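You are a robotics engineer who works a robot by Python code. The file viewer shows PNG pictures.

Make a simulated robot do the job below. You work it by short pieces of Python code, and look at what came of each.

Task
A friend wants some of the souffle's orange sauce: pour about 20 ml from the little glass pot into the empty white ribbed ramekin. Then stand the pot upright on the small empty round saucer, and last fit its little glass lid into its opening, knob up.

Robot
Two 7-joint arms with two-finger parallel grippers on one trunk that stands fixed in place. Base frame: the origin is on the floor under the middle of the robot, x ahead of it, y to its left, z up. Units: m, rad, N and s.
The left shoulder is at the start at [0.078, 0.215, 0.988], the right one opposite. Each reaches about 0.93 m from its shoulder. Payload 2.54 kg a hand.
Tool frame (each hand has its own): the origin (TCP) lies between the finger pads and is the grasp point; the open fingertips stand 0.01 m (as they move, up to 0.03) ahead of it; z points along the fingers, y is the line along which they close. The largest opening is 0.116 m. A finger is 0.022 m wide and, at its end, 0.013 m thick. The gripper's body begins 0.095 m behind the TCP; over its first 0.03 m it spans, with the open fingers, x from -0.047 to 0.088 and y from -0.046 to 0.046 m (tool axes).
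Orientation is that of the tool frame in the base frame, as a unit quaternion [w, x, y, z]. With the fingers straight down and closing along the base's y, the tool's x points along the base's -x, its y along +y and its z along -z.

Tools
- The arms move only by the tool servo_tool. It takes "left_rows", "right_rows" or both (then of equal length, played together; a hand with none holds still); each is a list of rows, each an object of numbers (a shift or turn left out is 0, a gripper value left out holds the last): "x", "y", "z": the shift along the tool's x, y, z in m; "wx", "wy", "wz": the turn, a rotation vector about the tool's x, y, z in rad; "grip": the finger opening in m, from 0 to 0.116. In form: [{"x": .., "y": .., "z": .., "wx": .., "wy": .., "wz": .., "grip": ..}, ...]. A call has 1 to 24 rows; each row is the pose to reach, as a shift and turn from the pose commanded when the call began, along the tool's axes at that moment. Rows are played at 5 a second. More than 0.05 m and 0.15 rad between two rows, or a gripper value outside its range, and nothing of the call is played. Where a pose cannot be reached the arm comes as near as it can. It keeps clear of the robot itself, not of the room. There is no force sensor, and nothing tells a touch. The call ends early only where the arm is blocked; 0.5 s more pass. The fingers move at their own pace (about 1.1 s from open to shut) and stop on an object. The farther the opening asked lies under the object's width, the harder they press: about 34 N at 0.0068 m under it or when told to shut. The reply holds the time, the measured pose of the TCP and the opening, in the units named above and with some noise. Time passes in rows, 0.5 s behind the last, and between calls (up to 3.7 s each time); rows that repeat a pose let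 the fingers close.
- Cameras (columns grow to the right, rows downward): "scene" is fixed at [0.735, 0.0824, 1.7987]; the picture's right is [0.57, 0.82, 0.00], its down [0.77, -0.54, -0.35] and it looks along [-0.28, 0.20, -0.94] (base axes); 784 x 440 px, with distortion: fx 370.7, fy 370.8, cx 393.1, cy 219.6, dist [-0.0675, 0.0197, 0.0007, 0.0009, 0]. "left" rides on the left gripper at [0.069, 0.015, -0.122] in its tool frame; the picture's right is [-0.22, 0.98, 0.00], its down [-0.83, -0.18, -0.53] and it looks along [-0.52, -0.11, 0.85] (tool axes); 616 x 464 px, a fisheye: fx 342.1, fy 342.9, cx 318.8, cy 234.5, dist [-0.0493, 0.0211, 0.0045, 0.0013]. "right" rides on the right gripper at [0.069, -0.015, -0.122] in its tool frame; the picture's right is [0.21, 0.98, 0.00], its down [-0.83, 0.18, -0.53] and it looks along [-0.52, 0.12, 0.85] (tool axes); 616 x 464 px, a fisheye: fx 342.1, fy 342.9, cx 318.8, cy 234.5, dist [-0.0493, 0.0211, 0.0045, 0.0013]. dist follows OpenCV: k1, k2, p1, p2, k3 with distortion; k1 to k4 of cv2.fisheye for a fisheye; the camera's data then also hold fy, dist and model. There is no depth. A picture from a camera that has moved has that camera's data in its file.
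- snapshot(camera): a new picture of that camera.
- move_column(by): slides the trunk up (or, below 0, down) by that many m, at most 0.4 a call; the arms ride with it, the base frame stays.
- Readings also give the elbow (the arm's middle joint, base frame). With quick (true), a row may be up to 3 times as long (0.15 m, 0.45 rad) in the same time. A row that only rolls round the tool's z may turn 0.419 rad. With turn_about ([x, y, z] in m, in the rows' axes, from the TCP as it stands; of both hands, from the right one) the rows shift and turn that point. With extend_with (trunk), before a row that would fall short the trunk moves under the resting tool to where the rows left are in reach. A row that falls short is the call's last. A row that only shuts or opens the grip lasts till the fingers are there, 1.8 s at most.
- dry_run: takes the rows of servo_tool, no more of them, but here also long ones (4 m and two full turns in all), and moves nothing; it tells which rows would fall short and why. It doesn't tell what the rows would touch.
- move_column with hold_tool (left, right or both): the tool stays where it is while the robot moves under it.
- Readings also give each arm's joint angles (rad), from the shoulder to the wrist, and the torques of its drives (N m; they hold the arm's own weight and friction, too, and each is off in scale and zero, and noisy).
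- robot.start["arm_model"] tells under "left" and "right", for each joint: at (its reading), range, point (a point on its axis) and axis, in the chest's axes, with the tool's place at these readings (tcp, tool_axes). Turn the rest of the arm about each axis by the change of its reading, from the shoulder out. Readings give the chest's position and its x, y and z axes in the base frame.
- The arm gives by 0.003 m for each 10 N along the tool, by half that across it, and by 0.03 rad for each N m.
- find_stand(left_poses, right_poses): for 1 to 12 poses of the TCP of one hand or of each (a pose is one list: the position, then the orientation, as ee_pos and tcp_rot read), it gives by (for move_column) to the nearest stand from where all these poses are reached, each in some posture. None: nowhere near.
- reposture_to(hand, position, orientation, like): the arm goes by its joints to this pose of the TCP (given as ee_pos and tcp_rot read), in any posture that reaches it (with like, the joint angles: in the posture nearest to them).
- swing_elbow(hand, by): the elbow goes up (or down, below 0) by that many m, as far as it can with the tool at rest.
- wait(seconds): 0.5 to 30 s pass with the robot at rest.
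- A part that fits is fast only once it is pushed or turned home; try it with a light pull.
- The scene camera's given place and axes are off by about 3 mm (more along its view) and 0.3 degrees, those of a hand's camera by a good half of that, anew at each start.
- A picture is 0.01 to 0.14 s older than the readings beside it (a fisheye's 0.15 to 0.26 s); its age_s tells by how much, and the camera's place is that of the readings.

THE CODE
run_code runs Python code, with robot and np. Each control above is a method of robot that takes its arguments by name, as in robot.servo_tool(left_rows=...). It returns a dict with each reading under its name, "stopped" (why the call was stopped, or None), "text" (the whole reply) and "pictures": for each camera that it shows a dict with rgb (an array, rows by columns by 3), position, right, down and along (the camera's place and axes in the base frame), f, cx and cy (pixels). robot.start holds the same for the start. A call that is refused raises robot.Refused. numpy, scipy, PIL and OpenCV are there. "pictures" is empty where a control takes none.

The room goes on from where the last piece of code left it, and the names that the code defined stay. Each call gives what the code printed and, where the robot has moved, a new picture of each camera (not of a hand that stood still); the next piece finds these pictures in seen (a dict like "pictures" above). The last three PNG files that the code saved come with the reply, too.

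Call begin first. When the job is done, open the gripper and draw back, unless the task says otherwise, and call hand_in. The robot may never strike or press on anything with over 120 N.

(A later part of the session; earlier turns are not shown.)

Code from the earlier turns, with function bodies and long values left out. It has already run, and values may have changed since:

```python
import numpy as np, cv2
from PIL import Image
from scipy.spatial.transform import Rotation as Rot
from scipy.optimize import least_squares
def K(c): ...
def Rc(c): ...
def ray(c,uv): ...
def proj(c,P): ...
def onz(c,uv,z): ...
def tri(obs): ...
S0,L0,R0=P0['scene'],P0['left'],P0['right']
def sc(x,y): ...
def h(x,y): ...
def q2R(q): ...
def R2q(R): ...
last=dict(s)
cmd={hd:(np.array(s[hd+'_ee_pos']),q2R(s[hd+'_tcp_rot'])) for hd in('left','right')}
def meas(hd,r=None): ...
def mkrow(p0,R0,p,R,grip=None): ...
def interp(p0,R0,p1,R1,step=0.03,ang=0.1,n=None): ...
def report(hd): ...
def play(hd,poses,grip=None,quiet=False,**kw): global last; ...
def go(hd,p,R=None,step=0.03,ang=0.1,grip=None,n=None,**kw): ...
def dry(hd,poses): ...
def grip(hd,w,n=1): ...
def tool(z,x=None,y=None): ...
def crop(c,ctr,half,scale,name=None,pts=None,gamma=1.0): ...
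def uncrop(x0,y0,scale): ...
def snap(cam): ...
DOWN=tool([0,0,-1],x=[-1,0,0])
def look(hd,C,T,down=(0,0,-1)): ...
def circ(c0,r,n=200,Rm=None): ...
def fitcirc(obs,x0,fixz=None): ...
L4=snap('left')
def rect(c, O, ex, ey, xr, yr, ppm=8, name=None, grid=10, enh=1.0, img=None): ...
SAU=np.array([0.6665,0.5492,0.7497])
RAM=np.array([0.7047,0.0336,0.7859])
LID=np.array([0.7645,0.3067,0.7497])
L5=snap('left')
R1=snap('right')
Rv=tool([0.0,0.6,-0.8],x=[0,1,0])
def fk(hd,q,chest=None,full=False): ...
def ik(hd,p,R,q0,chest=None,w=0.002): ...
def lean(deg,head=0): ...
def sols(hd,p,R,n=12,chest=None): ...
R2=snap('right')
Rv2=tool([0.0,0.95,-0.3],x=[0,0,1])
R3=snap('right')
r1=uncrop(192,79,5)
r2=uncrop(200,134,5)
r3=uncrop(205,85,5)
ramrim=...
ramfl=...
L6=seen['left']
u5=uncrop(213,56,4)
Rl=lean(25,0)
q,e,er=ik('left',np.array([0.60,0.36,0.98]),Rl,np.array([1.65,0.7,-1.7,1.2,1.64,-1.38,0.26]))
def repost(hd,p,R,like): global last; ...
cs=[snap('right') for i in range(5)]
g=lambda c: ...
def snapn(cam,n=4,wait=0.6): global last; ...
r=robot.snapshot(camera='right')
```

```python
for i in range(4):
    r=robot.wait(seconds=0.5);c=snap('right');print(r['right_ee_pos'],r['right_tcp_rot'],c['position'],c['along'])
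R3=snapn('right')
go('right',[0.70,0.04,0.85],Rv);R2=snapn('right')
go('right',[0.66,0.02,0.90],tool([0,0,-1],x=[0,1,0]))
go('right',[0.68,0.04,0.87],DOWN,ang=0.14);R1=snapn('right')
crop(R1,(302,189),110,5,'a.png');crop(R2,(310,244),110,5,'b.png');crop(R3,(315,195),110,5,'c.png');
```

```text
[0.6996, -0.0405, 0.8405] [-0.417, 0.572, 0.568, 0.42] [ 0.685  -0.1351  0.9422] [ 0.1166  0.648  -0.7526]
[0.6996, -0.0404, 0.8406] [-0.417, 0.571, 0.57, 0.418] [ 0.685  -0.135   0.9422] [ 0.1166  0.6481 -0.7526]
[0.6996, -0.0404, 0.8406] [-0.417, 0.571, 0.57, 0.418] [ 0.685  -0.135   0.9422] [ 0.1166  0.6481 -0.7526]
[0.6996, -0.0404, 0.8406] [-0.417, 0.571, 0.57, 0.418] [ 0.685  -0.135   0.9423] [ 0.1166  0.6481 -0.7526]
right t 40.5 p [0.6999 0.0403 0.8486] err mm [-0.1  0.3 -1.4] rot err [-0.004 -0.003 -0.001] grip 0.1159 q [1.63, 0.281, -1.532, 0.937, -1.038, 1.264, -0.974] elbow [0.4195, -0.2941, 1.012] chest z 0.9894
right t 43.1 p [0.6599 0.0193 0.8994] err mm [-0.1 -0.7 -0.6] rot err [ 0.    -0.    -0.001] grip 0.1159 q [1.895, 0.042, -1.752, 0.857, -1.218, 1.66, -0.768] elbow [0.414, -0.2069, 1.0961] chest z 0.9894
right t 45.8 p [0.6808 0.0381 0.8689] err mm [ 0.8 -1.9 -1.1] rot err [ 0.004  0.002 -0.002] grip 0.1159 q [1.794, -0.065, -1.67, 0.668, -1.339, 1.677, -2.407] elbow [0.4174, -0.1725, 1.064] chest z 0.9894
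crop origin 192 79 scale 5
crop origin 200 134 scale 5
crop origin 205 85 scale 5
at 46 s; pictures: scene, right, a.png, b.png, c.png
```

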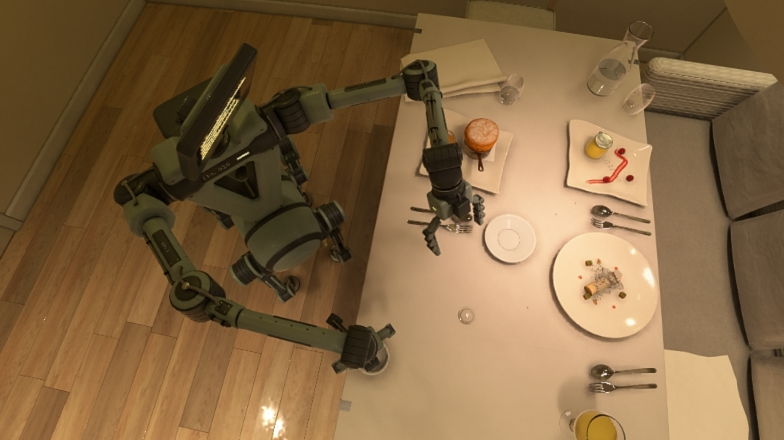

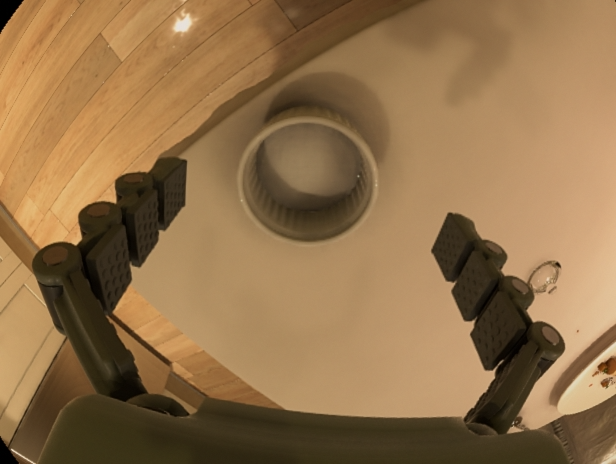

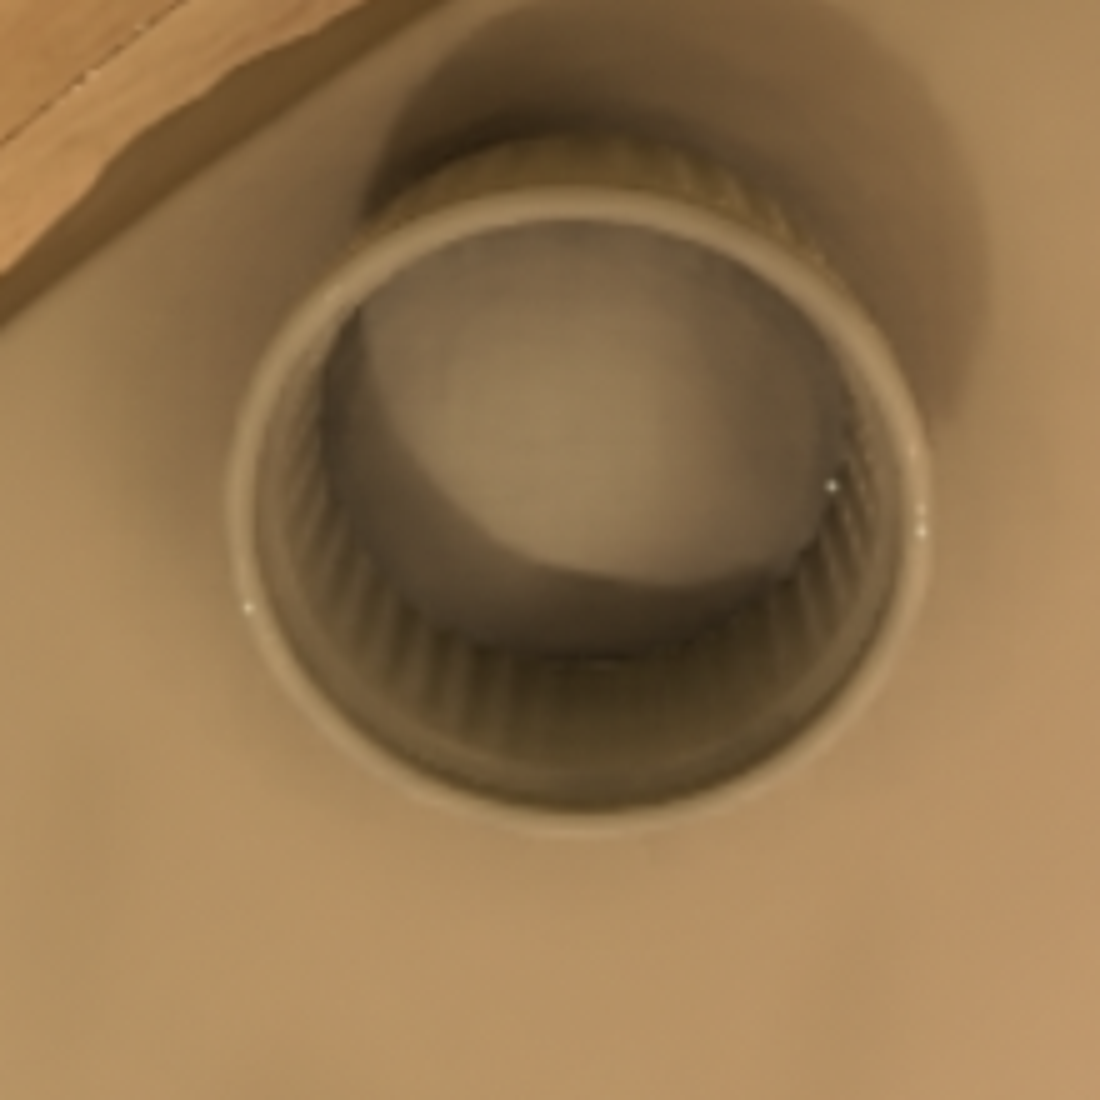

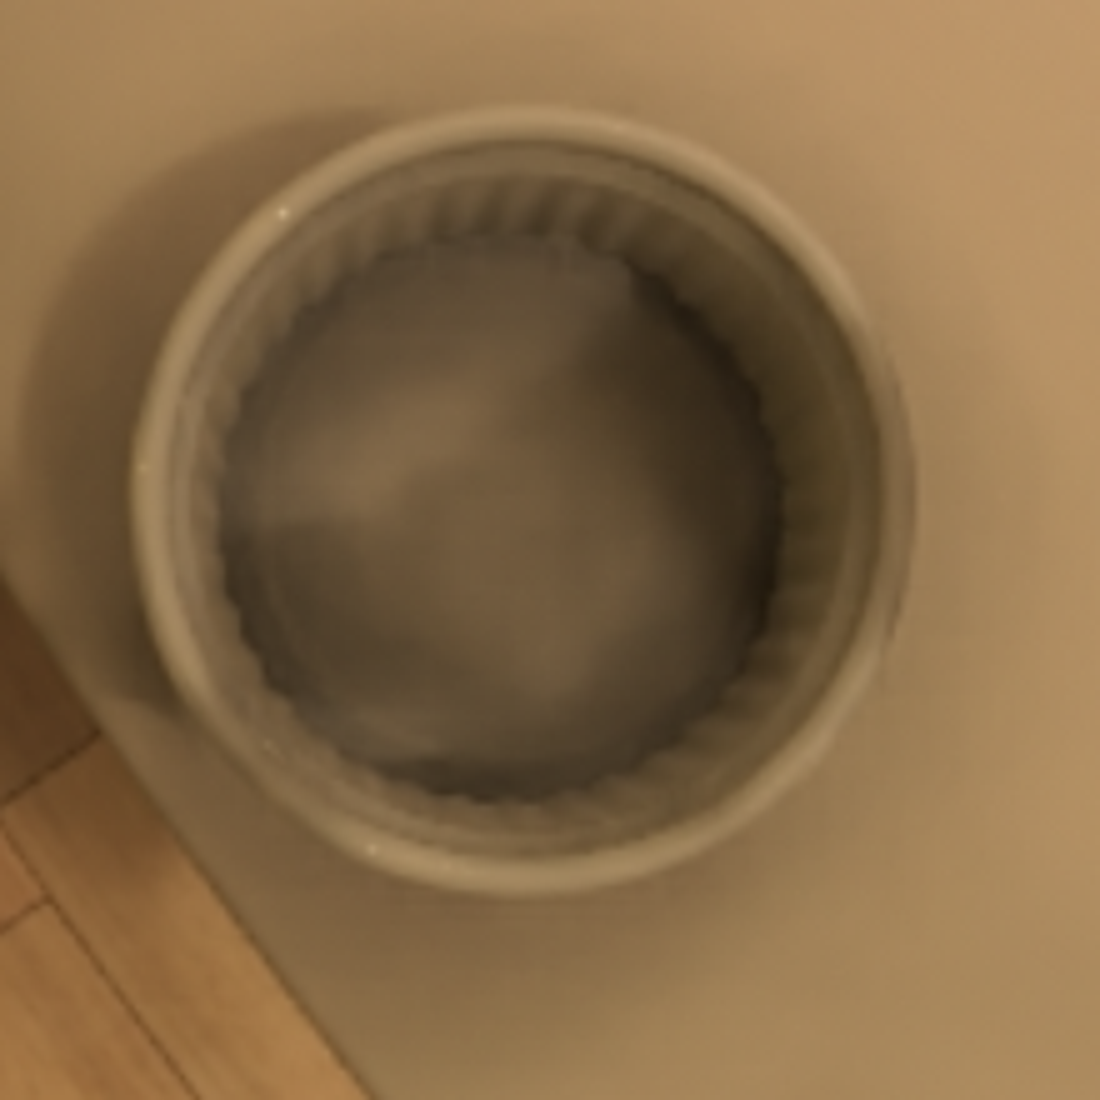

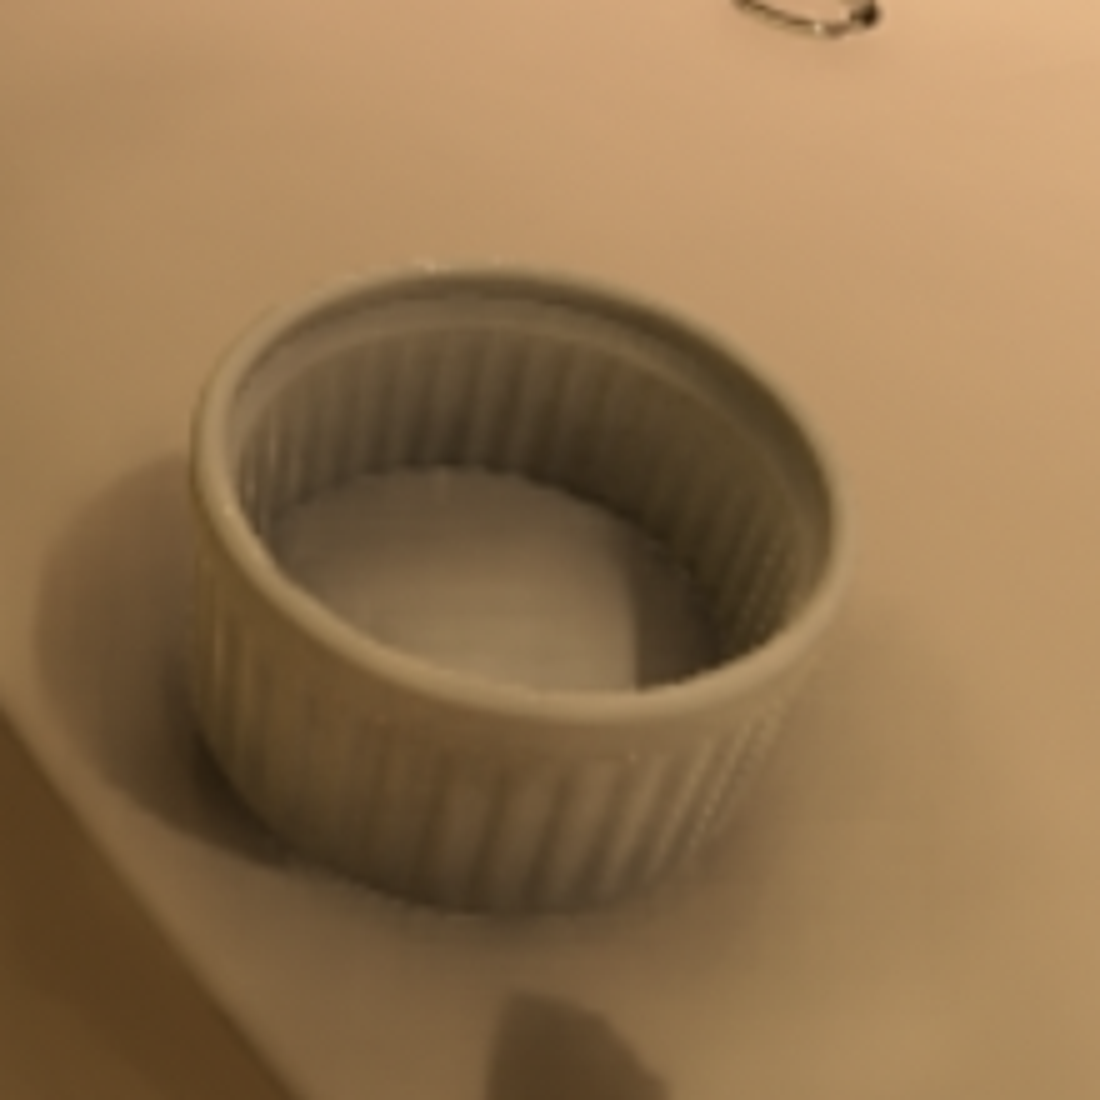

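```python
ramrim=[(R1,[r1(*p) for p in [(575,203),(335,295),(240,510),(330,715),(580,822),(820,728),(917,510),(830,312)]]),
(R2,[r2(*p) for p in [(530,123),(283,213),(148,480),(245,755),(530,877),(785,772),(898,500),(795,237)]]),
(R3,[r3(*p) for p in [(490,273),(280,322),(212,450),(310,618),(580,706),(780,652),(842,528),(730,352)]])]
print('rim',fitcirc(ramrim,[0.7047,0.0336,0.786,0.04]))
for ob in ramrim: print(fitcirc([ob],[0.7047,0.0336,0.786,0.04],0.795))
ramfl=[(R1,[r1(*p) for p in [(570,657),(430,617),(345,515),(323,405),(700,635),(810,545),(845,435)]]),
(R2,[r2(*p) for p in [(510,234),(298,315),(219,510),(295,710),(510,801),(715,712),(783,520),(712,318)]]),
(R3,[r3(*p) for p in [(440,466),(320,488),(560,483),(650,528),(720,600)]])]
print('floor',fitcirc(ramfl,[0.7047,0.0336,0.75,0.034]))
go('right',[0.62,-0.08,0.95],tool([0,0,-1],x=[0,1,0]),ang=0.14)
Lv=[snapn('left')]
go('left',[0.745,0.305,0.83],lean(20))
Lv.append(snapn('left'));crop(Lv[-1],LID,70,8,'a.png')
go('left',[0.735,0.305,0.795],lean(40))
Lv.append(snapn('left'));crop(Lv[-1],LID,70,8,'b.png');
```

```text
rim (array([0.6989, 0.0374, 0.7979, 0.0427]), np.float64(2.106308324263042))
(array([0.6995, 0.0352, 0.7284, 0.0427]), np.float64(0.3167022708118841))
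(array([0.6992, 0.0395, 0.786 , 0.0439]), np.float64(0.35454791025114596))
(array([0.6996, 0.0409, 0.7857, 0.0433]), np.float64(0.295279579401453))
floor (array([0.6985, 0.0373, 0.7632, 0.0377]), np.float64(2.3091880561740807))
right t 49.2 p [ 0.6204 -0.0805  0.9488] err mm [ 0.4 -0.5 -1.2] rot err [ 0.001  0.001 -0.003] grip 0.1159 q [2.026, 0.353, -1.765, 1.201, -1.161, 1.698, -0.735] elbow [0.3816, -0.3182, 1.1319] chest z 0.9898
left t 51.8 p [0.7455 0.3036 0.83  ] err mm [ 0.5 -1.4  0. ] rot err [ 0.002 -0.003  0.   ] grip 0.1159 q [1.681, 0.724, -1.576, 1.169, 1.468, -1.353, 0.454] elbow [0.3504, 0.4322, 1.0205] chest z 0.9857
crop origin 250 72 scale 8
left t 53.6 p [0.7334 0.3052 0.7946] err mm [-1.6  0.2 -0.4] rot err [ 0.001 -0.002  0.003] grip 0.1159 q [1.566, 0.951, -1.597, 1.581, 1.096, -0.998, 0.782] elbow [0.2959, 0.4872, 0.9856] chest z 0.9857
crop origin 250 95 scale 8
at 54 s; pictures: scene, right, left, a.png, b.png
```

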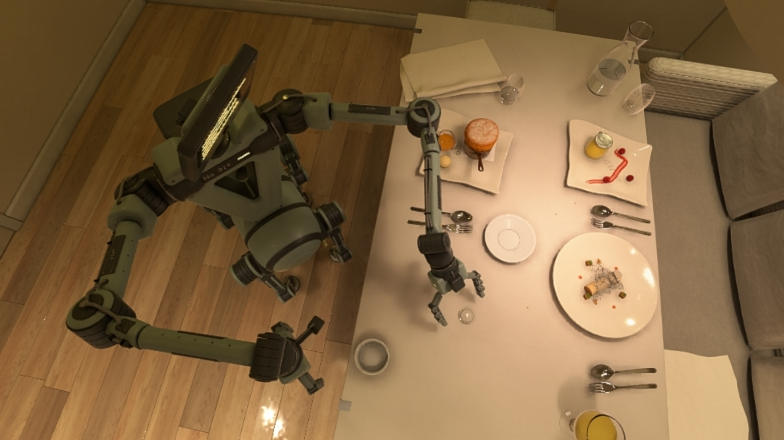

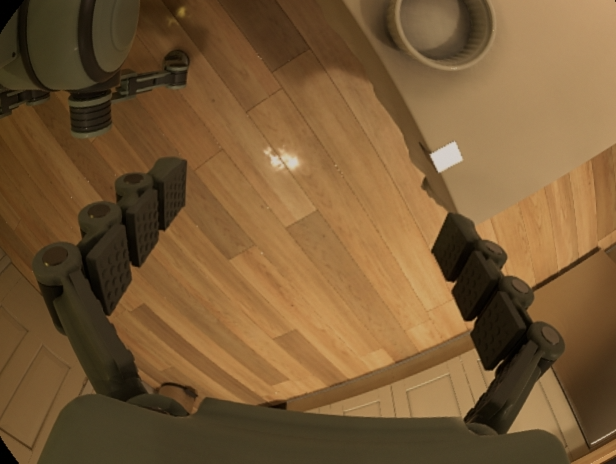

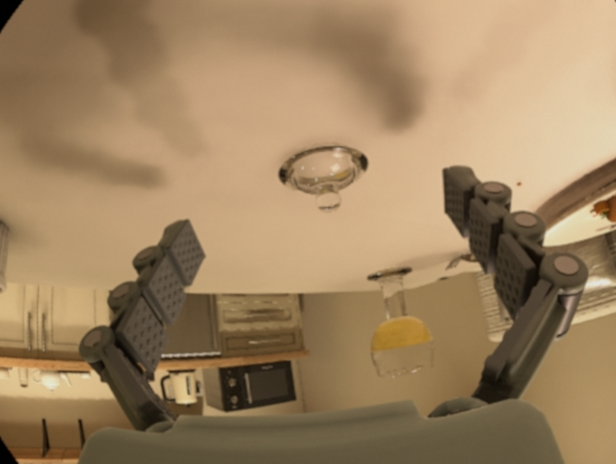

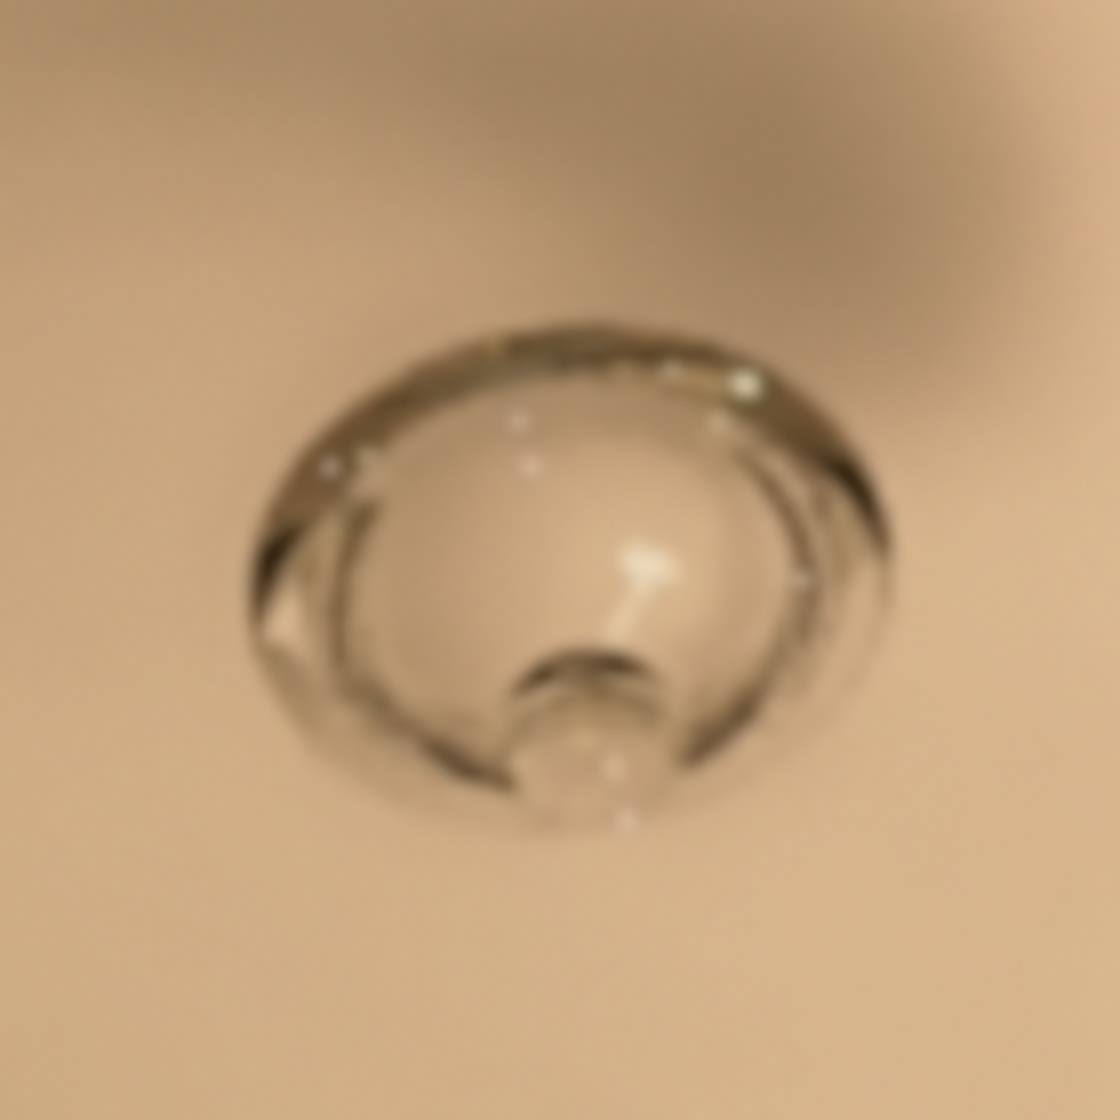

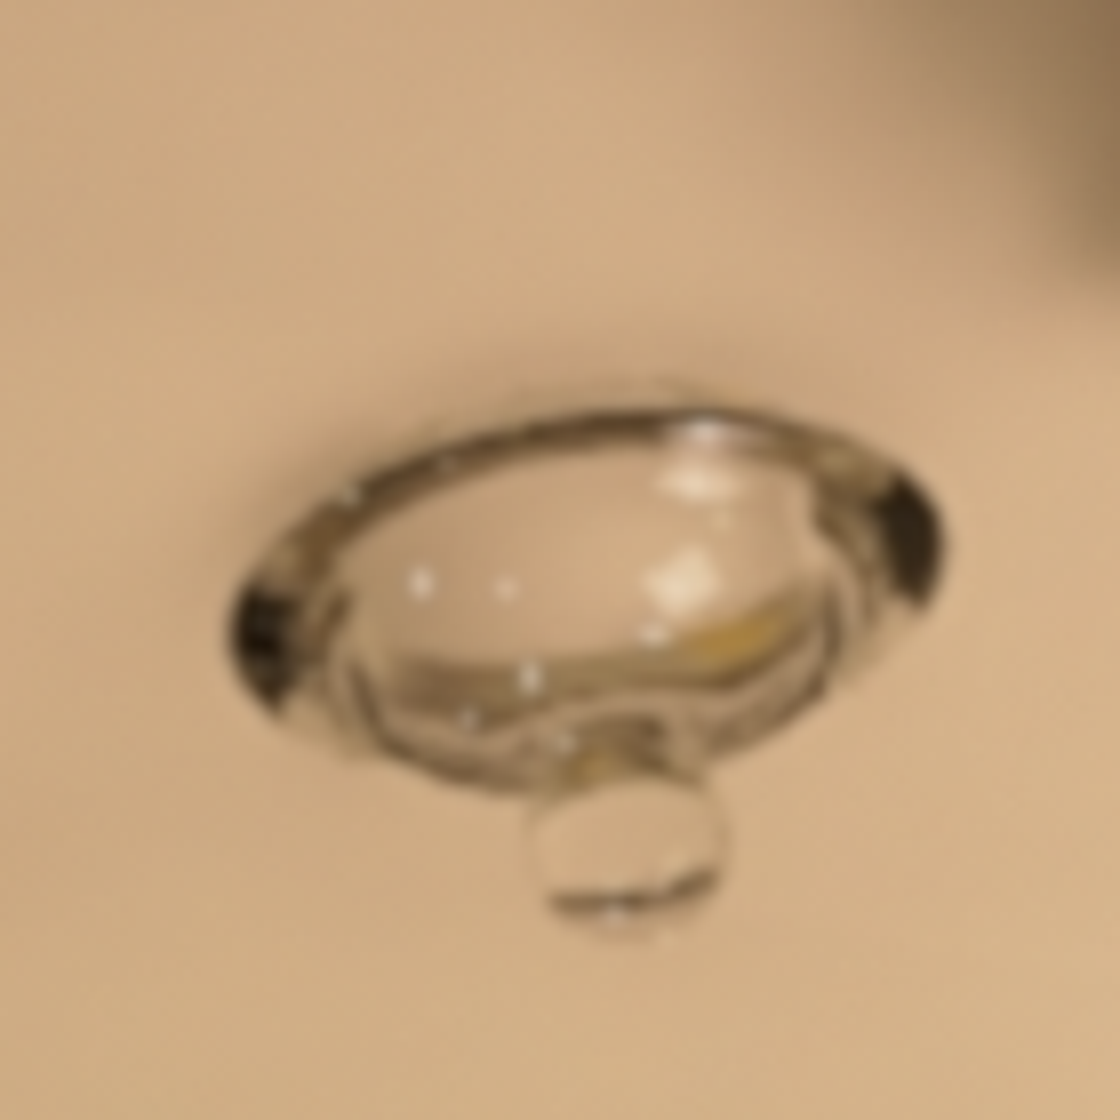

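```python
R4=snapn('right')
SAU=np.array([0.6645,0.5492,0.755])
go('left',[0.70,0.40,0.87],lean(20),quiet=True)
Ls=[]
for p,R in [([0.655,0.55,0.83],lean(25,0)),([0.66,0.53,0.83],lean(30,60)),([0.665,0.53,0.83],lean(20,110)),([0.65,0.54,0.86],lean(5,30)),([0.65,0.56,0.84],lean(12,-50))]:
    r=dry('left',[(p,R)])
    if 'every row' not in r['text']: continue
    if not go('left',p,R,ang=0.14): break
    Ls.append(snapn('left'))
ims=[crop(c,SAU,110,2) for c in Ls]
Image.fromarray(np.hstack(ims)).save('a.png')
```

```text
every row is in reach
left t 57.8 p [0.6548 0.5514 0.8298] err mm [-0.2  1.4 -0.2] rot err [-0.001  0.001 -0.004] grip 0.1159 q [1.593, 1.22, -1.468, 1.237, 1.534, -1.253, 0.012] elbow [0.2172, 0.5371, 1.0013] chest z 0.9973
every row is in reach
left t 60.4 p [0.6605 0.5306 0.83  ] err mm [0.5 0.6 0. ] rot err [0.004 0.002 0.003] grip 0.1159 q [1.625, 1.042, -1.545, 1.337, 1.068, -1.527, 1.337] elbow [0.2715, 0.5057, 1.0079] chest z 0.9968
every row is in reach
left t 62.8 p [0.6653 0.5302 0.8292] err mm [ 0.3  0.2 -0.8] rot err [-0.003  0.001  0.001] grip 0.1159 q [1.62, 0.716, -1.468, 0.703, 1.155, -1.792, 1.848] elbow [0.354, 0.4327, 1.0126] chest z 0.998
every row is in reach
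left t 65.9 p [0.6501 0.5409 0.8596] err mm [ 0.1  0.9 -0.4] rot err [-0.001  0.002 -0.005] grip 0.1159 q [1.658, 0.925, -1.391, 0.85, 1.408, -1.714, 0.428] elbow [0.3005, 0.4807, 1.0206] chest z 0.9992
every row is in reach
left t 69.1 p [0.6496 0.5598 0.8402] err mm [-0.4 -0.2  0.2] rot err [-0.004 -0.001 -0.004] grip 0.1159 q [1.599, 0.925, -1.307, 0.653, 1.55, -1.674, -1.14] elbow [0.3037, 0.4835, 1.01] chest z 0.9996
crop origin 198 17 scale 2
crop origin 211 17 scale 2
crop origin 196 39 scale 2
crop origin 212 45 scale 2
crop origin 217 42 scale 2
at 70 s; pictures: scene, left
```

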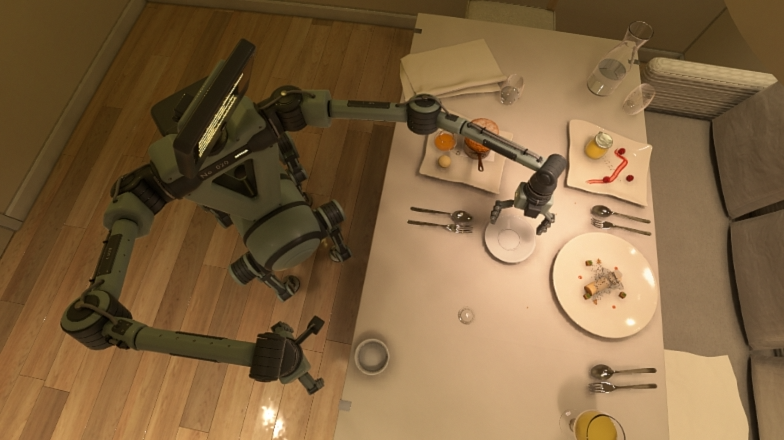

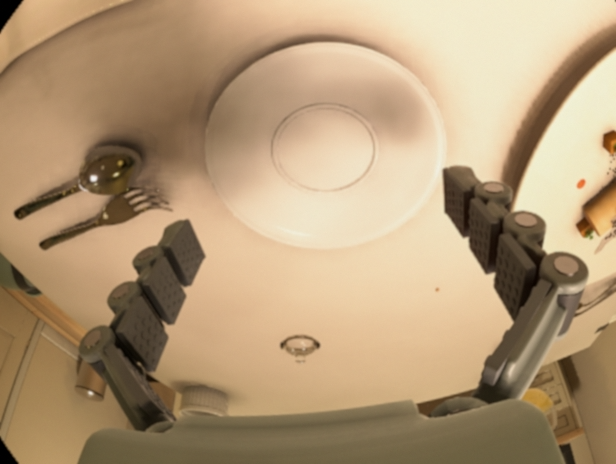

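```python
ims=[rect(c,SAU,[1,0,0],[0,1,0],(-45,45),(-45,45),4.5,enh=3) for c in Ls+[Lv[0]]]
Image.fromarray(np.vstack([np.hstack(ims[:3]),np.hstack(ims[3:])])).save('a.png')
ims=[c['rgb'] for c in Ls[:4]]
Image.fromarray(np.vstack([np.hstack(ims[:2]),np.hstack(ims[2:])])).save('b.png')
```

```text
at 70 s; pictures: a.png, b.png
```

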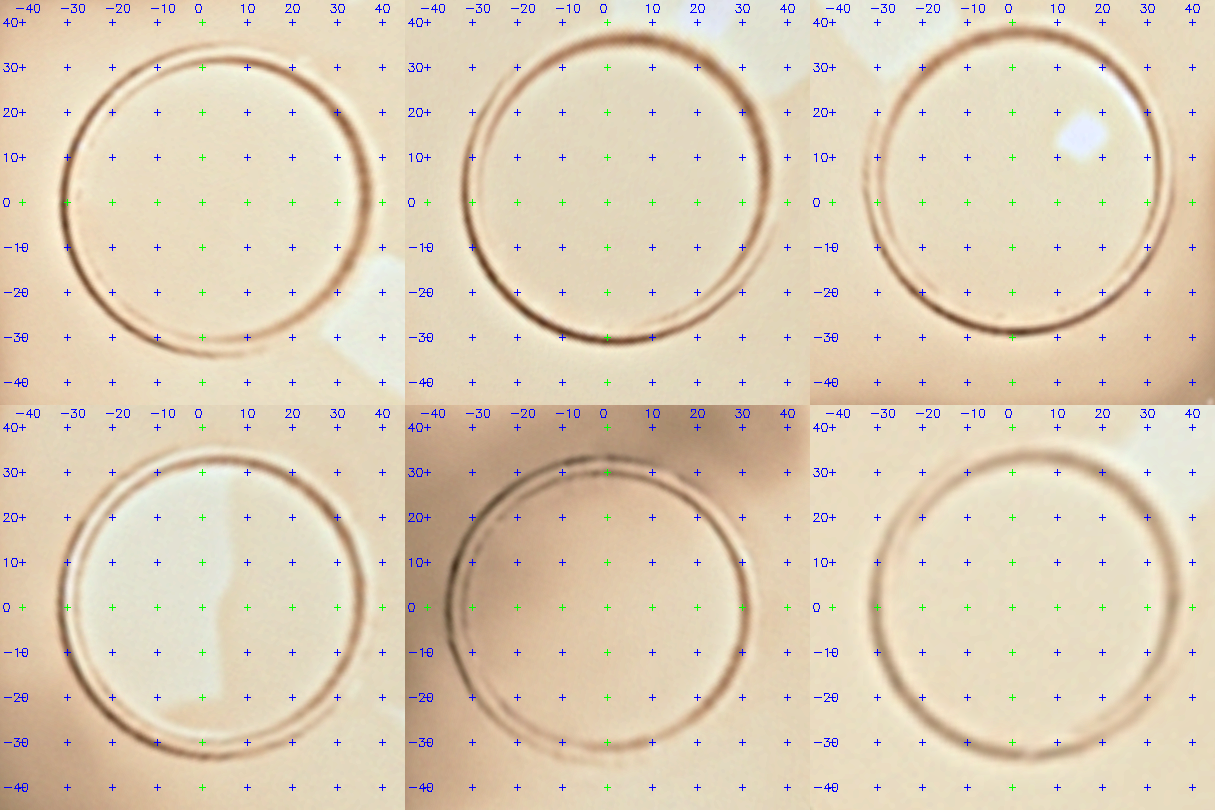

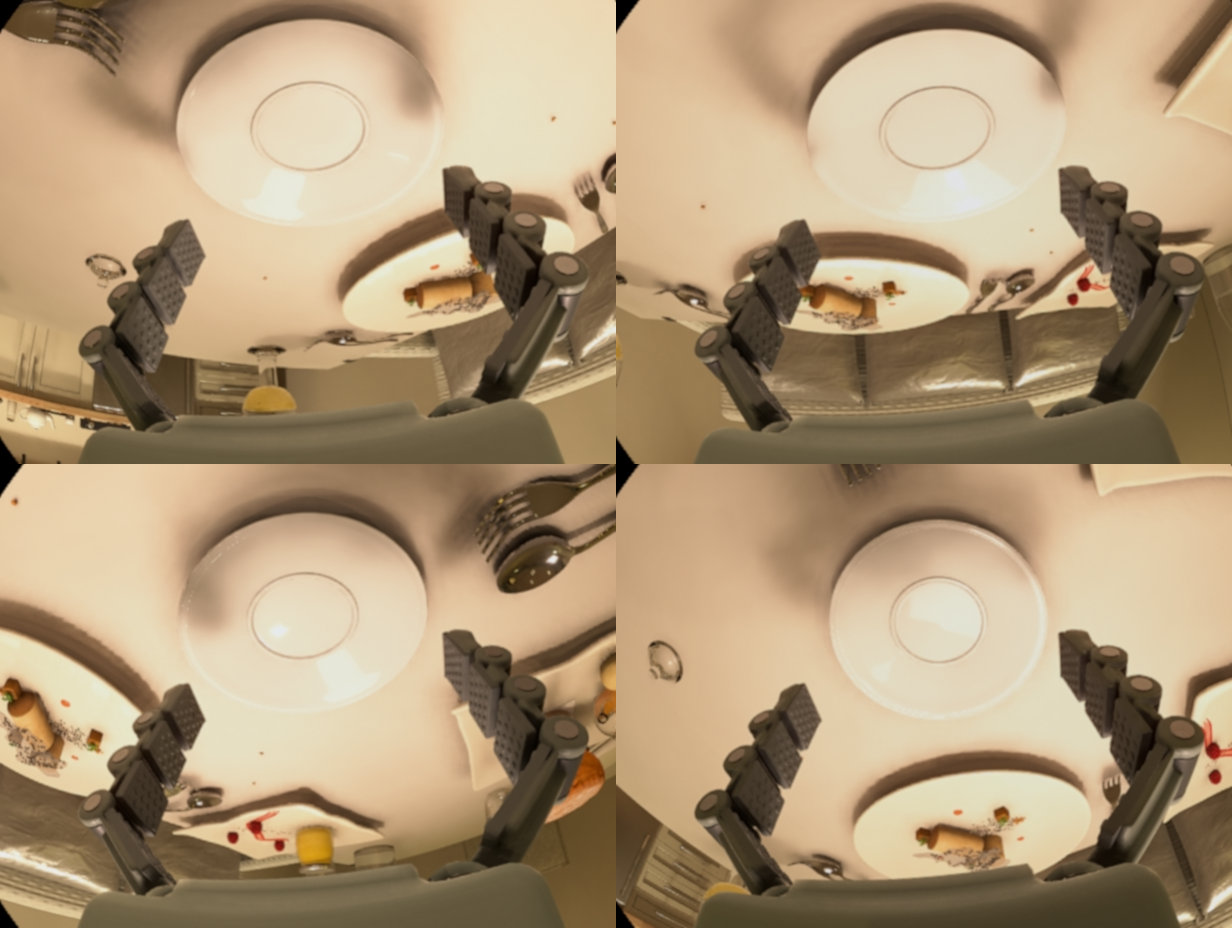

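```python
def blob(c,uv,w=5):
    x,y=int(round(uv[0])),int(round(uv[1]))
    H,W=c['rgb'].shape[:2]
    if not(w+4<x<W-w-5 and w+4<y<H-w-5): return None
    g=c['rgb'][...,1:].astype(np.float32).mean(2)
    d=cv2.GaussianBlur(g,(0,0),3)-cv2.GaussianBlur(g,(0,0),0.8)
    p=d[y-w:y+w+1,x-w:x+w+1];j,i=np.unravel_index(p.argmax(),p.shape);x+=i-w;y+=j-w
    pk=d[y,x]
    if g[y-5:y+6,x-5:x+6].min()<0.3*np.median(g[y-5:y+6,x-5:x+6]) or np.std(d[y-6:y+7,x-6:x+7])>pk*0.22 or pk<4: return None
    p=np.clip(d[y-3:y+4,x-3:x+4]-0.3*pk,0,None);yy,xx=np.mgrid[-3:4,-3:4]
    return np.array([x+(p*xx).sum()/p.sum(),y+(p*yy).sum()/p.sum()])
S1=snapn('scene',8,0);S0['cam']='scene';L0['cam']='left';R0['cam']='right';L4['cam']='left'
crumbs=[onz(S0,sc(*p),0.752) for p in [(592,742),(678,462),(736,430)]]
views=[S1,L0,R0,R1,R2,R3,R4]+Lv+Ls
names=['S1','L0','R0','R1','R2','R3','R4','v0','v1','v2','s0','s1','s2','s3','s4']
pobs=[]
for k,P in enumerate(crumbs):
    for nm,c in zip(names,views):
        if (P-c['position'])@c['along']<0.03: continue
        u=proj(c,P);b=blob(c,u,9 if nm!='S1' else 3)
        if b is not None: pobs.append((c,k,b));print(k,nm,np.round(u,1),np.round(b-u,1))
```

```text
0 S1 [527. 307.] [-0.   0.2]
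0 L0 [406.4 357.9] [-1.1 -1.9]
0 R0 [437.3 374.6] [ 0.1 -1.9]
0 R1 [576.5 332.9] [ 0.8 -2.2]
0 R3 [404.9  66.6] [-3.  -2.7]
0 v0 [409.  173.9] [ 0.1 -1.2]
0 s0 [264.5 280.1] [ 0.  -2.4]
0 s1 [ 83.1 208.1] [ 3.4 -1.8]
0 s4 [440.1 292.3] [-3.4 -3.1]
1 v0 [589.   69.8] [ 0.4 -0.2]
1 s1 [414.2 230.1] [ 1.1 -0.4]
1 s2 [261.1 288.1] [0.  0.8]
2 S1 [575. 203.] [-0.1 -0.3]
2 s1 [434.  252.7] [ 0.9 -0.6]
2 s2 [253.5 318.9] [0. 0.]
at 70 s; pictures: none, as the robot has not moved
```

```python
def blob(c,uv,w=5,strict=0.3):
    x,y=int(round(uv[0])),int(round(uv[1]))
    H,W=c['rgb'].shape[:2]
    if not(w+7<x<W-w-8 and w+7<y<H-w-8): return None
    f=c['rgb'].astype(np.float32)
    g=np.log((f[...,0]+10)/(f[...,1]+10))
    d=cv2.GaussianBlur(g,(0,0),1.0)-cv2.GaussianBlur(g,(0,0),4)
    p=d[y-w:y+w+1,x-w:x+w+1];j,i=np.unravel_index(p.argmax(),p.shape);x+=i-w;y+=j-w
    pk=d[y,x]
    if np.median(f[y-7:y+8,x-7:x+8,0])<150 or pk<0.015 or np.median(np.abs(d[y-7:y+8,x-7:x+8]))>pk*0.15: return None
    p=np.clip(d[y-5:y+6,x-5:x+6]-0.4*pk,0,None);yy,xx=np.mgrid[-5:6,-5:6]
    return np.array([x+(p*xx).sum()/p.sum(),y+(p*yy).sum()/p.sum()])
crumbs=[onz(S0,sc(*p),0.755) for p in [(592,742),(678,462),(736,430)]]+[onz(S0,sc(*p),0.768) for p in [(750,652)]]
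pobs=[]
for k,P in enumerate(crumbs):
    for nm,c in zip(names,views):
        if (P-c['position'])@c['along']<0.03: continue
        u=proj(c,P);b=blob(c,u,7 if nm!='S1' else 3)
        if b is not None: pobs.append((c,k,b));print(k,nm,np.round(u,1),np.round(b-u,1))
CORR={k:np.zeros(6) for k in('left','right','scene')}
def corr(c,C=None):
    x=(C or CORR)[c['cam']];Rm=Rc(c);d=dict(c)
    d['position']=c['position']+Rm@x[:3];Rn=Rm@Rot.from_rotvec(x[3:]).as_matrix()
    d['right'],d['down'],d['along']=Rn[:,0],Rn[:,1],Rn[:,2];return d
def circres(c,pts,x):
    P=onz(c,np.array(pts,float),x[2]);rr=np.hypot(P[:,0]-x[0],P[:,1]-x[1])
    Q=np.c_[x[0]+(P[:,0]-x[0])*x[3]/rr,x[1]+(P[:,1]-x[1])*x[3]/rr,np.full(len(P),x[2])]
    T=np.c_[-(Q[:,1]-x[1]),Q[:,0]-x[0],0*rr]*1e-3
    u=proj(c,Q);tg=proj(c,Q+T)-u;tg/=np.linalg.norm(tg,axis=1)[:,None];e=np.array(pts)-u
    return e[:,0]*tg[:,1]-e[:,1]*tg[:,0]
ringc=[(2.9,0.5),(2.2,2.6),(1.3,4.3),(2.2,0.6),(-1.8,0.3),(3.2,0.2)]
ringobs=[(c,proj(c,SAU+np.array([a,b,0])/1000)) for c,(a,b) in zip(Ls+[Lv[0]],ringc)]
ramS=(S1,[sc(*p) for p in [(126,839),(76,890),(126,942),(177,890),(90,854),(162,926)]])
def ba(x,show=False):
    C={'left':x[:6],'right':x[6:12],'scene':x[12:18]};Pc=x[18:30].reshape(4,3);ring=x[30:33];rim=x[33:37];fl=np.r_[x[33:35],x[37:39]]
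    out=[]
    for c,k,b in pobs: out.append((proj(corr(c,C),Pc[k])-b)/0.4)
    for c,b in ringobs: out.append((proj(corr(c,C),ring)-b)/0.7)
    out.append((proj(corr(S1,C),ring)-sc(537,538))/0.4)
    for c,p in ramrim+[ramS]: out.append(circres(corr(c,C),p,rim)/0.8)
    for c,p in ramfl: out.append(circres(corr(c,C),p,fl)/1.0)
    if show: print([np.round(o,1) for o in out])
    out+= [x[0:3]/0.002,x[3:6]/0.003,x[6:9]/0.002,x[9:12]/0.003,x[12:15]/0.004,x[15:18]/0.005,(Pc[1:3,2]-Pc[0,2])/0.0005]
    return np.concatenate(out)
x0=np.r_[np.zeros(18),np.ravel(crumbs),SAU,0.699,0.037,0.797,0.043,0.763,0.0375]
f=least_squares(ba,x0,x_scale=0.001,loss='soft_l1');ba(f.x,True);x=f.x
print(x[:18].reshape(3,6));print(x[18:33].reshape(-1,3));print(x[33:])
```

```text
0 S1 [527. 307.] [-0.   0.2]
0 L0 [406.1 359. ] [-0.8 -3. ]
0 R0 [437.3 375.5] [ 0.1 -2.6]
0 R1 [577.2 334.2] [ 0.1 -3.3]
0 v0 [408.8 175.4] [ 0.5 -2.8]
0 v1 [518.6 197. ] [-2. -5.]
0 v2 [518.5 190.3] [ 0.4 -6.6]
0 s0 [263.5 282.7] [ 1.2 -4.9]
0 s1 [ 81.3 210.6] [ 5.3 -4.1]
0 s4 [439.9 295.2] [-3.  -5.9]
1 v0 [589.4  71.1] [ 0.2 -1.5]
1 s0 [551.6 122.5] [ 1.4 -4.1]
1 s1 [414.  232.2] [ 1.5 -2.5]
1 s2 [260.9 289.9] [ 0.3 -0.8]
2 s1 [433.9 254.6] [ 1.2 -2.4]
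2 s2 [253.4 320.5] [ 0.3 -1.3]
3 S1 [579.7 277. ] [ 0.2 -0.1]
3 v0 [516.6 176. ] [ 0.  -3.9]
3 s0 [432.2 274.2] [ 2.3 -7.5]
3 s1 [228.3 283.7] [ 3.9 -5.8]
3 s2 [ 57.9 241.4] [ 6.8 -2.4]
3 s3 [338.1 352.7] [ 3.4 -4.8]
[array([ 0.1, -0.2]), array([0.8, 1. ]), array([-0. ,  0.1]), array([ 0.2, -0.5]), array([-1.2, -1.1]), array([1.7, 0.1]), array([-1.8,  2.5]), array([-0.2, -1.6]), array([ 0.4, -0.5]), array([0.9, 0.5]), array([-0. , -0.2]), array([ 0. , -1.5]), array([-1.2,  1. ]), array([-0.1,  0.1]), array([-0.6,  0.4]), array([0.7, 0.2]), array([-0.2,  0.3]), array([-0.1,  0.4]), array([-0.5, -0.4]), array([0.3, 0.4]), array([-0.6,  0.4]), array([ 0.4, -1.4]), array([-1.1, -2.1]), array([-0.3,  0.6]), array([ 0.2, -0.3]), array([1.1, 0. ]), array([2.1, 1.9]), array([ 0.4, -1.1]), array([ 0.3, -0.1]), array([ 1. ,  0.7,  0.4,  1. , -0.2,  0.5,  0.1,  1.3]), array([-1.2, -0.5, -1.4, -1.8, -0.9, -0.7, -0.6, -1.7]), array([ 1.1,  1. ,  1.1, -0.5,  0.2,  0.4,  0.6,  0.1]), array([ 0.6,  0. ,  0.3, -0.4, -0. , -0. ]), array([1.9, 0.4, 0.7, 0.4, 1.5, 0.7, 0.8]), array([ 0.1, -0.9, -0.4, -0.3, -0.1, -0.9,  0.5, -1.3]), array([ 0.4, -0.5, -0.2, -0.7, -1.3])]
[[ 0.0012 -0.0014 -0.0017 -0.0011  0.0021 -0.0026]
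 [ 0.0019  0.0019  0.0026 -0.0016  0.0004 -0.0044]
 [-0.0002 -0.0017 -0.0003  0.0029  0.0007  0.0034]]
[[0.8455 0.4634 0.7493]
 [0.6876 0.7274 0.7495]
 [0.6964 0.8042 0.7491]
 [0.8711 0.6423 0.7593]
 [0.6645 0.5513 0.755 ]]
[0.7017 0.0376 0.7952 0.0427 0.7595 0.0381]
at 70 s; pictures: none, as the robot has not moved
```

```python
CORR={'left':x[:6].copy(),'right':x[6:12].copy(),'scene':x[12:18].copy()}
TZ=0.7493;SAU=x[30:33].copy();RAM=x[33:36].copy()
go('left',[0.58,0.42,0.93],lean(0,0))
F={}
for w in (0.116,0.085,0.07,0.045,0.012):
    grip('left',w);c=corr(snapn('left',2));p,R=meas('left');F[w]=(c,p,R,last['left_gripper_width'])
ims=[]
for w,(c,p,R,ww) in F.items():
    ims.append(rect(c,p+R.apply([0.011,0,0]),R.apply([0,1,0]),R.apply([0,0,1]),(-75,75),(-45,40),4,img=(255*(c['rgb']/255.)**0.6).astype(np.uint8)))
ims.append(0*ims[0])
Image.fromarray(np.vstack([np.hstack(ims[i:i+2]) for i in(0,2,4)])).save('a.png')
```

```text
left t 71.9 p [0.5806 0.4206 0.9303] err mm [0.6 0.6 0.3] rot err [ 0.002 -0.    -0.   ] grip 0.1159 q [1.796, 1.018, -1.415, 1.326, 1.604, -1.937, 0.325] elbow [0.2745, 0.5048, 1.0435] chest z 0.9938
left t 72.2 p [0.5794 0.42   0.9299] err mm [-0.6  0.  -0.1] rot err [ 0.002 -0.    -0.   ] grip 0.1159 q [1.796, 1.018, -1.415, 1.33, 1.604, -1.937, 0.328] elbow [0.2727, 0.5047, 1.0424] chest z 0.9938
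left t 73.8 p [0.5794 0.4203 0.9297] err mm [-0.6  0.3 -0.3] rot err [ 0.002 -0.    -0.   ] grip 0.0849 q [1.796, 1.019, -1.415, 1.33, 1.606, -1.937, 0.326] elbow [0.2727, 0.5047, 1.0424] chest z 0.9938
left t 75.2 p [0.5794 0.4203 0.9297] err mm [-0.6  0.3 -0.3] rot err [ 0.002 -0.    -0.   ] grip 0.0699 q [1.796, 1.019, -1.415, 1.33, 1.606, -1.937, 0.326] elbow [0.2727, 0.5047, 1.0424] chest z 0.9938
left t 76.6 p [0.5794 0.4203 0.9297] err mm [-0.6  0.3 -0.3] rot err [ 0.002 -0.    -0.   ] grip 0.0448 q [1.796, 1.019, -1.415, 1.33, 1.606, -1.937, 0.326] elbow [0.2727, 0.5047, 1.0424] chest z 0.9938
left t 78.2 p [0.5794 0.4203 0.9297] err mm [-0.6  0.3 -0.3] rot err [ 0.002 -0.    -0.   ] grip 0.0122 q [1.796, 1.019, -1.415, 1.33, 1.606, -1.937, 0.326] elbow [0.2727, 0.5047, 1.0424] chest z 0.9938
at 79 s; pictures: scene, left, a.png
```

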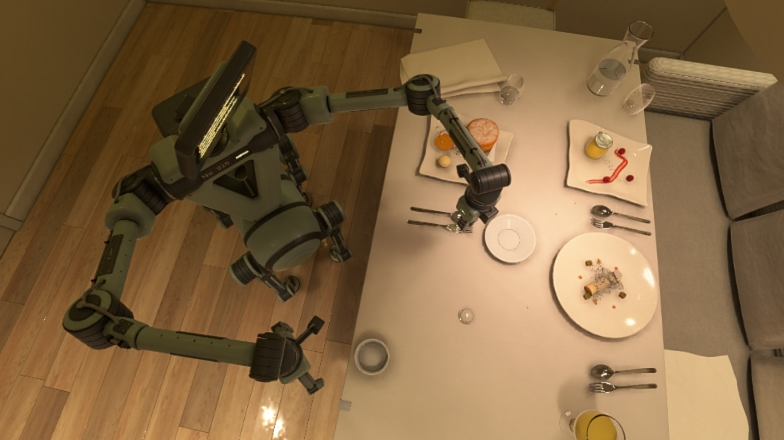

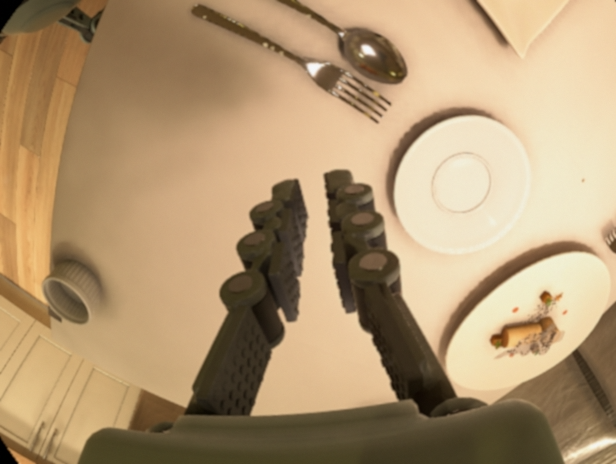

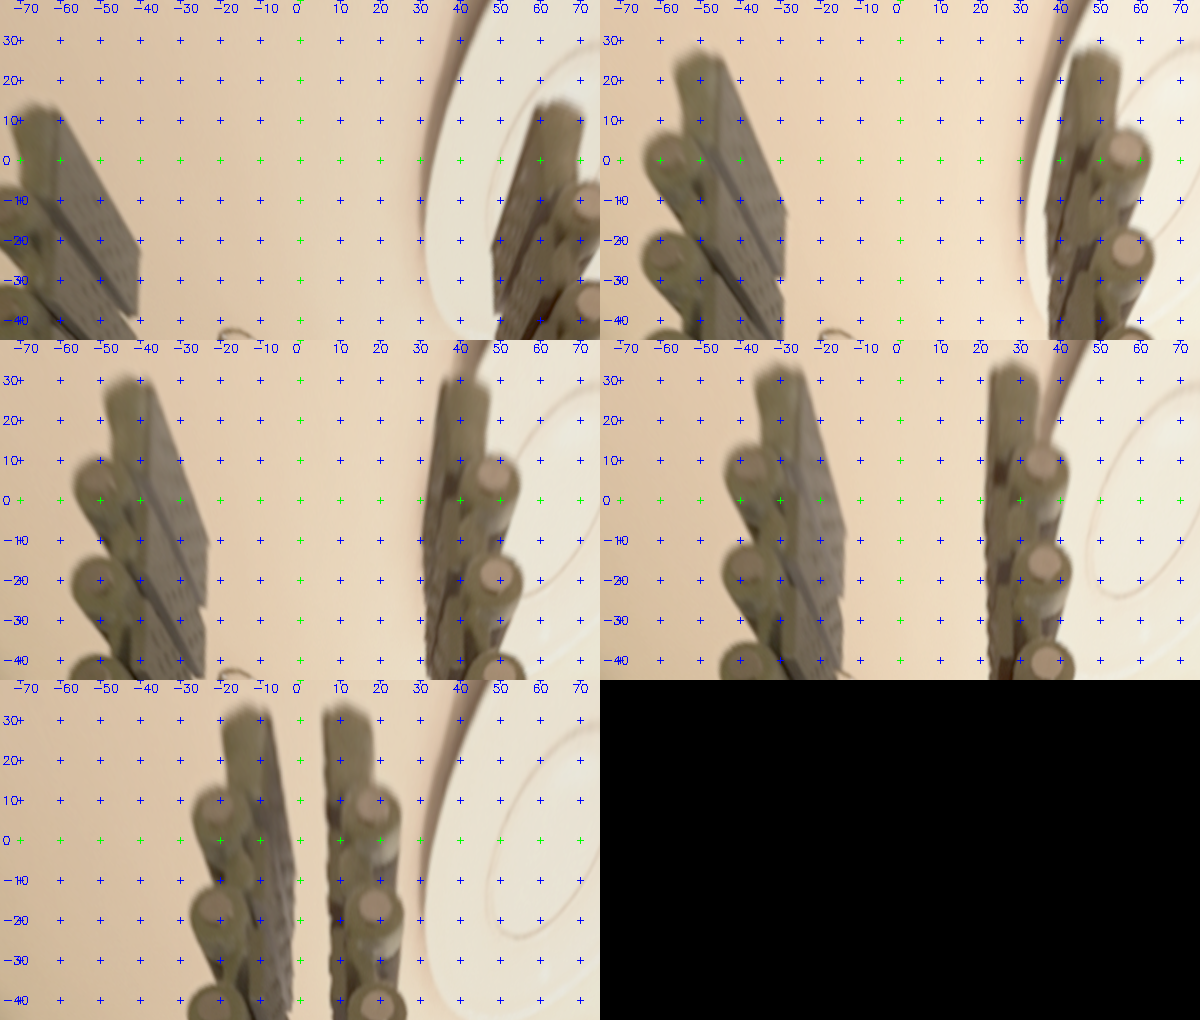

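```python
grip('left',0.092)
v1=uncrop(250,72,8);v2=uncrop(250,95,8)
Lv1,Lv2=corr(Lv[1]),corr(Lv[2])
print('knob',tri([(Lv1,v1(592,757)),(Lv2,v2(627,845))]))
print('flange',fitcirc([(Lv1,[v1(*p) for p in [(590,322),(400,375),(248,600),(330,760),(560,835),(800,735),(893,560),(800,395)]]),(Lv2,[v2(*p) for p in [(228,640),(290,525),(450,440),(680,405),(870,450),(946,545),(290,725),(900,630)]])],[0.7645,0.3067,0.754,0.021]))
PC=np.array([0.3006,0.5903,0.784]);HD=-5.3
Rg=lean(30,HD)
zt=Rg.apply([0,0,1])
pre=PC-zt*0.085
dry('left',[([0.40,0.50,0.96],lean(20,HD)),([0.25,0.59,0.93],Rg),(pre,Rg),(PC-zt*0.016,Rg)])
print(pre)
```

```text
left t 80.2 p [0.5794 0.4203 0.9297] err mm [-0.6  0.3 -0.3] rot err [ 0.002 -0.    -0.   ] grip 0.0921 q [1.796, 1.019, -1.415, 1.33, 1.606, -1.937, 0.326] elbow [0.2727, 0.5047, 1.0424] chest z 0.9938
knob (array([0.7654, 0.3089, 0.7696]), [array([ 1. , -0.2]), array([-1.1,  0.2])])
flange (array([0.7637, 0.3091, 0.7525, 0.0244]), np.float64(0.7178158924432174))
every row is in reach
[0.2583 0.5942 0.8576]
at 80 s; pictures: scene, left
```

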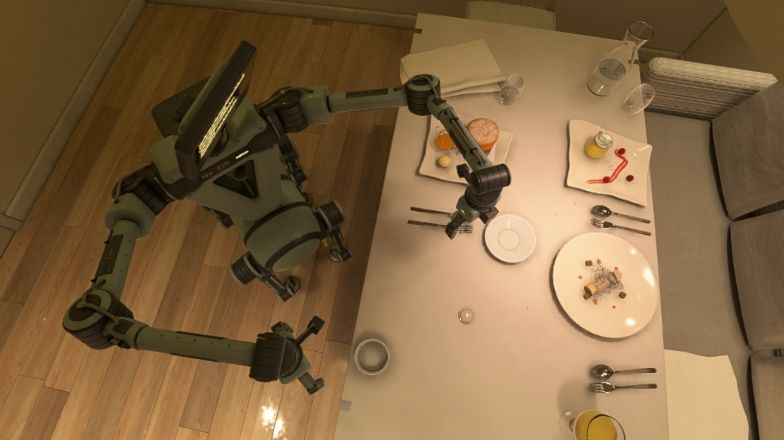

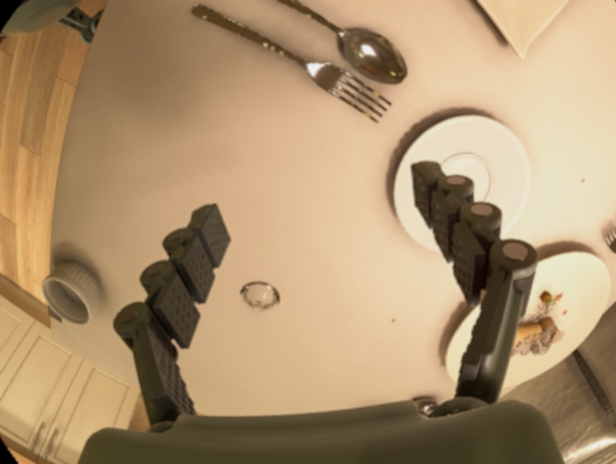

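```python
go('left',[0.40,0.50,0.96],lean(20,HD),quiet=True)
go('left',[0.27,0.59,0.92],lean(0,HD))
Lp=[corr(snapn('left'))]
go('left',[0.25,0.59,0.90],Rg,quiet=True)
go('left',pre,Rg,step=0.015)
Lp.append(corr(snapn('left')))
crop(Lp[0],PC,90,6,'a.png');crop(Lp[1],PC,90,6,'b.png');
```

```text
left t 83.7 p [0.2711 0.5906 0.9205] err mm [1.1 0.6 0.5] rot err [-0.004 -0.002 -0.002] grip 0.0921 q [1.407, 1.974, -1.002, 1.831, 1.754, -1.955, -0.182] elbow [-0.0426, 0.5427, 1.024] chest z 0.9947
left t 87.0 p [0.258  0.5946 0.8572] err mm [-0.3  0.4 -0.4] rot err [-0.002 -0.005 -0.001] grip 0.0921 q [1.688, 2.374, -1.384, 2.016, 1.838, -1.372, -0.445] elbow [-0.1565, 0.4741, 0.9673] chest z 0.9903
crop origin 238 80 scale 6
crop origin 225 67 scale 6
at 88 s; pictures: scene, left, a.png, b.png
```

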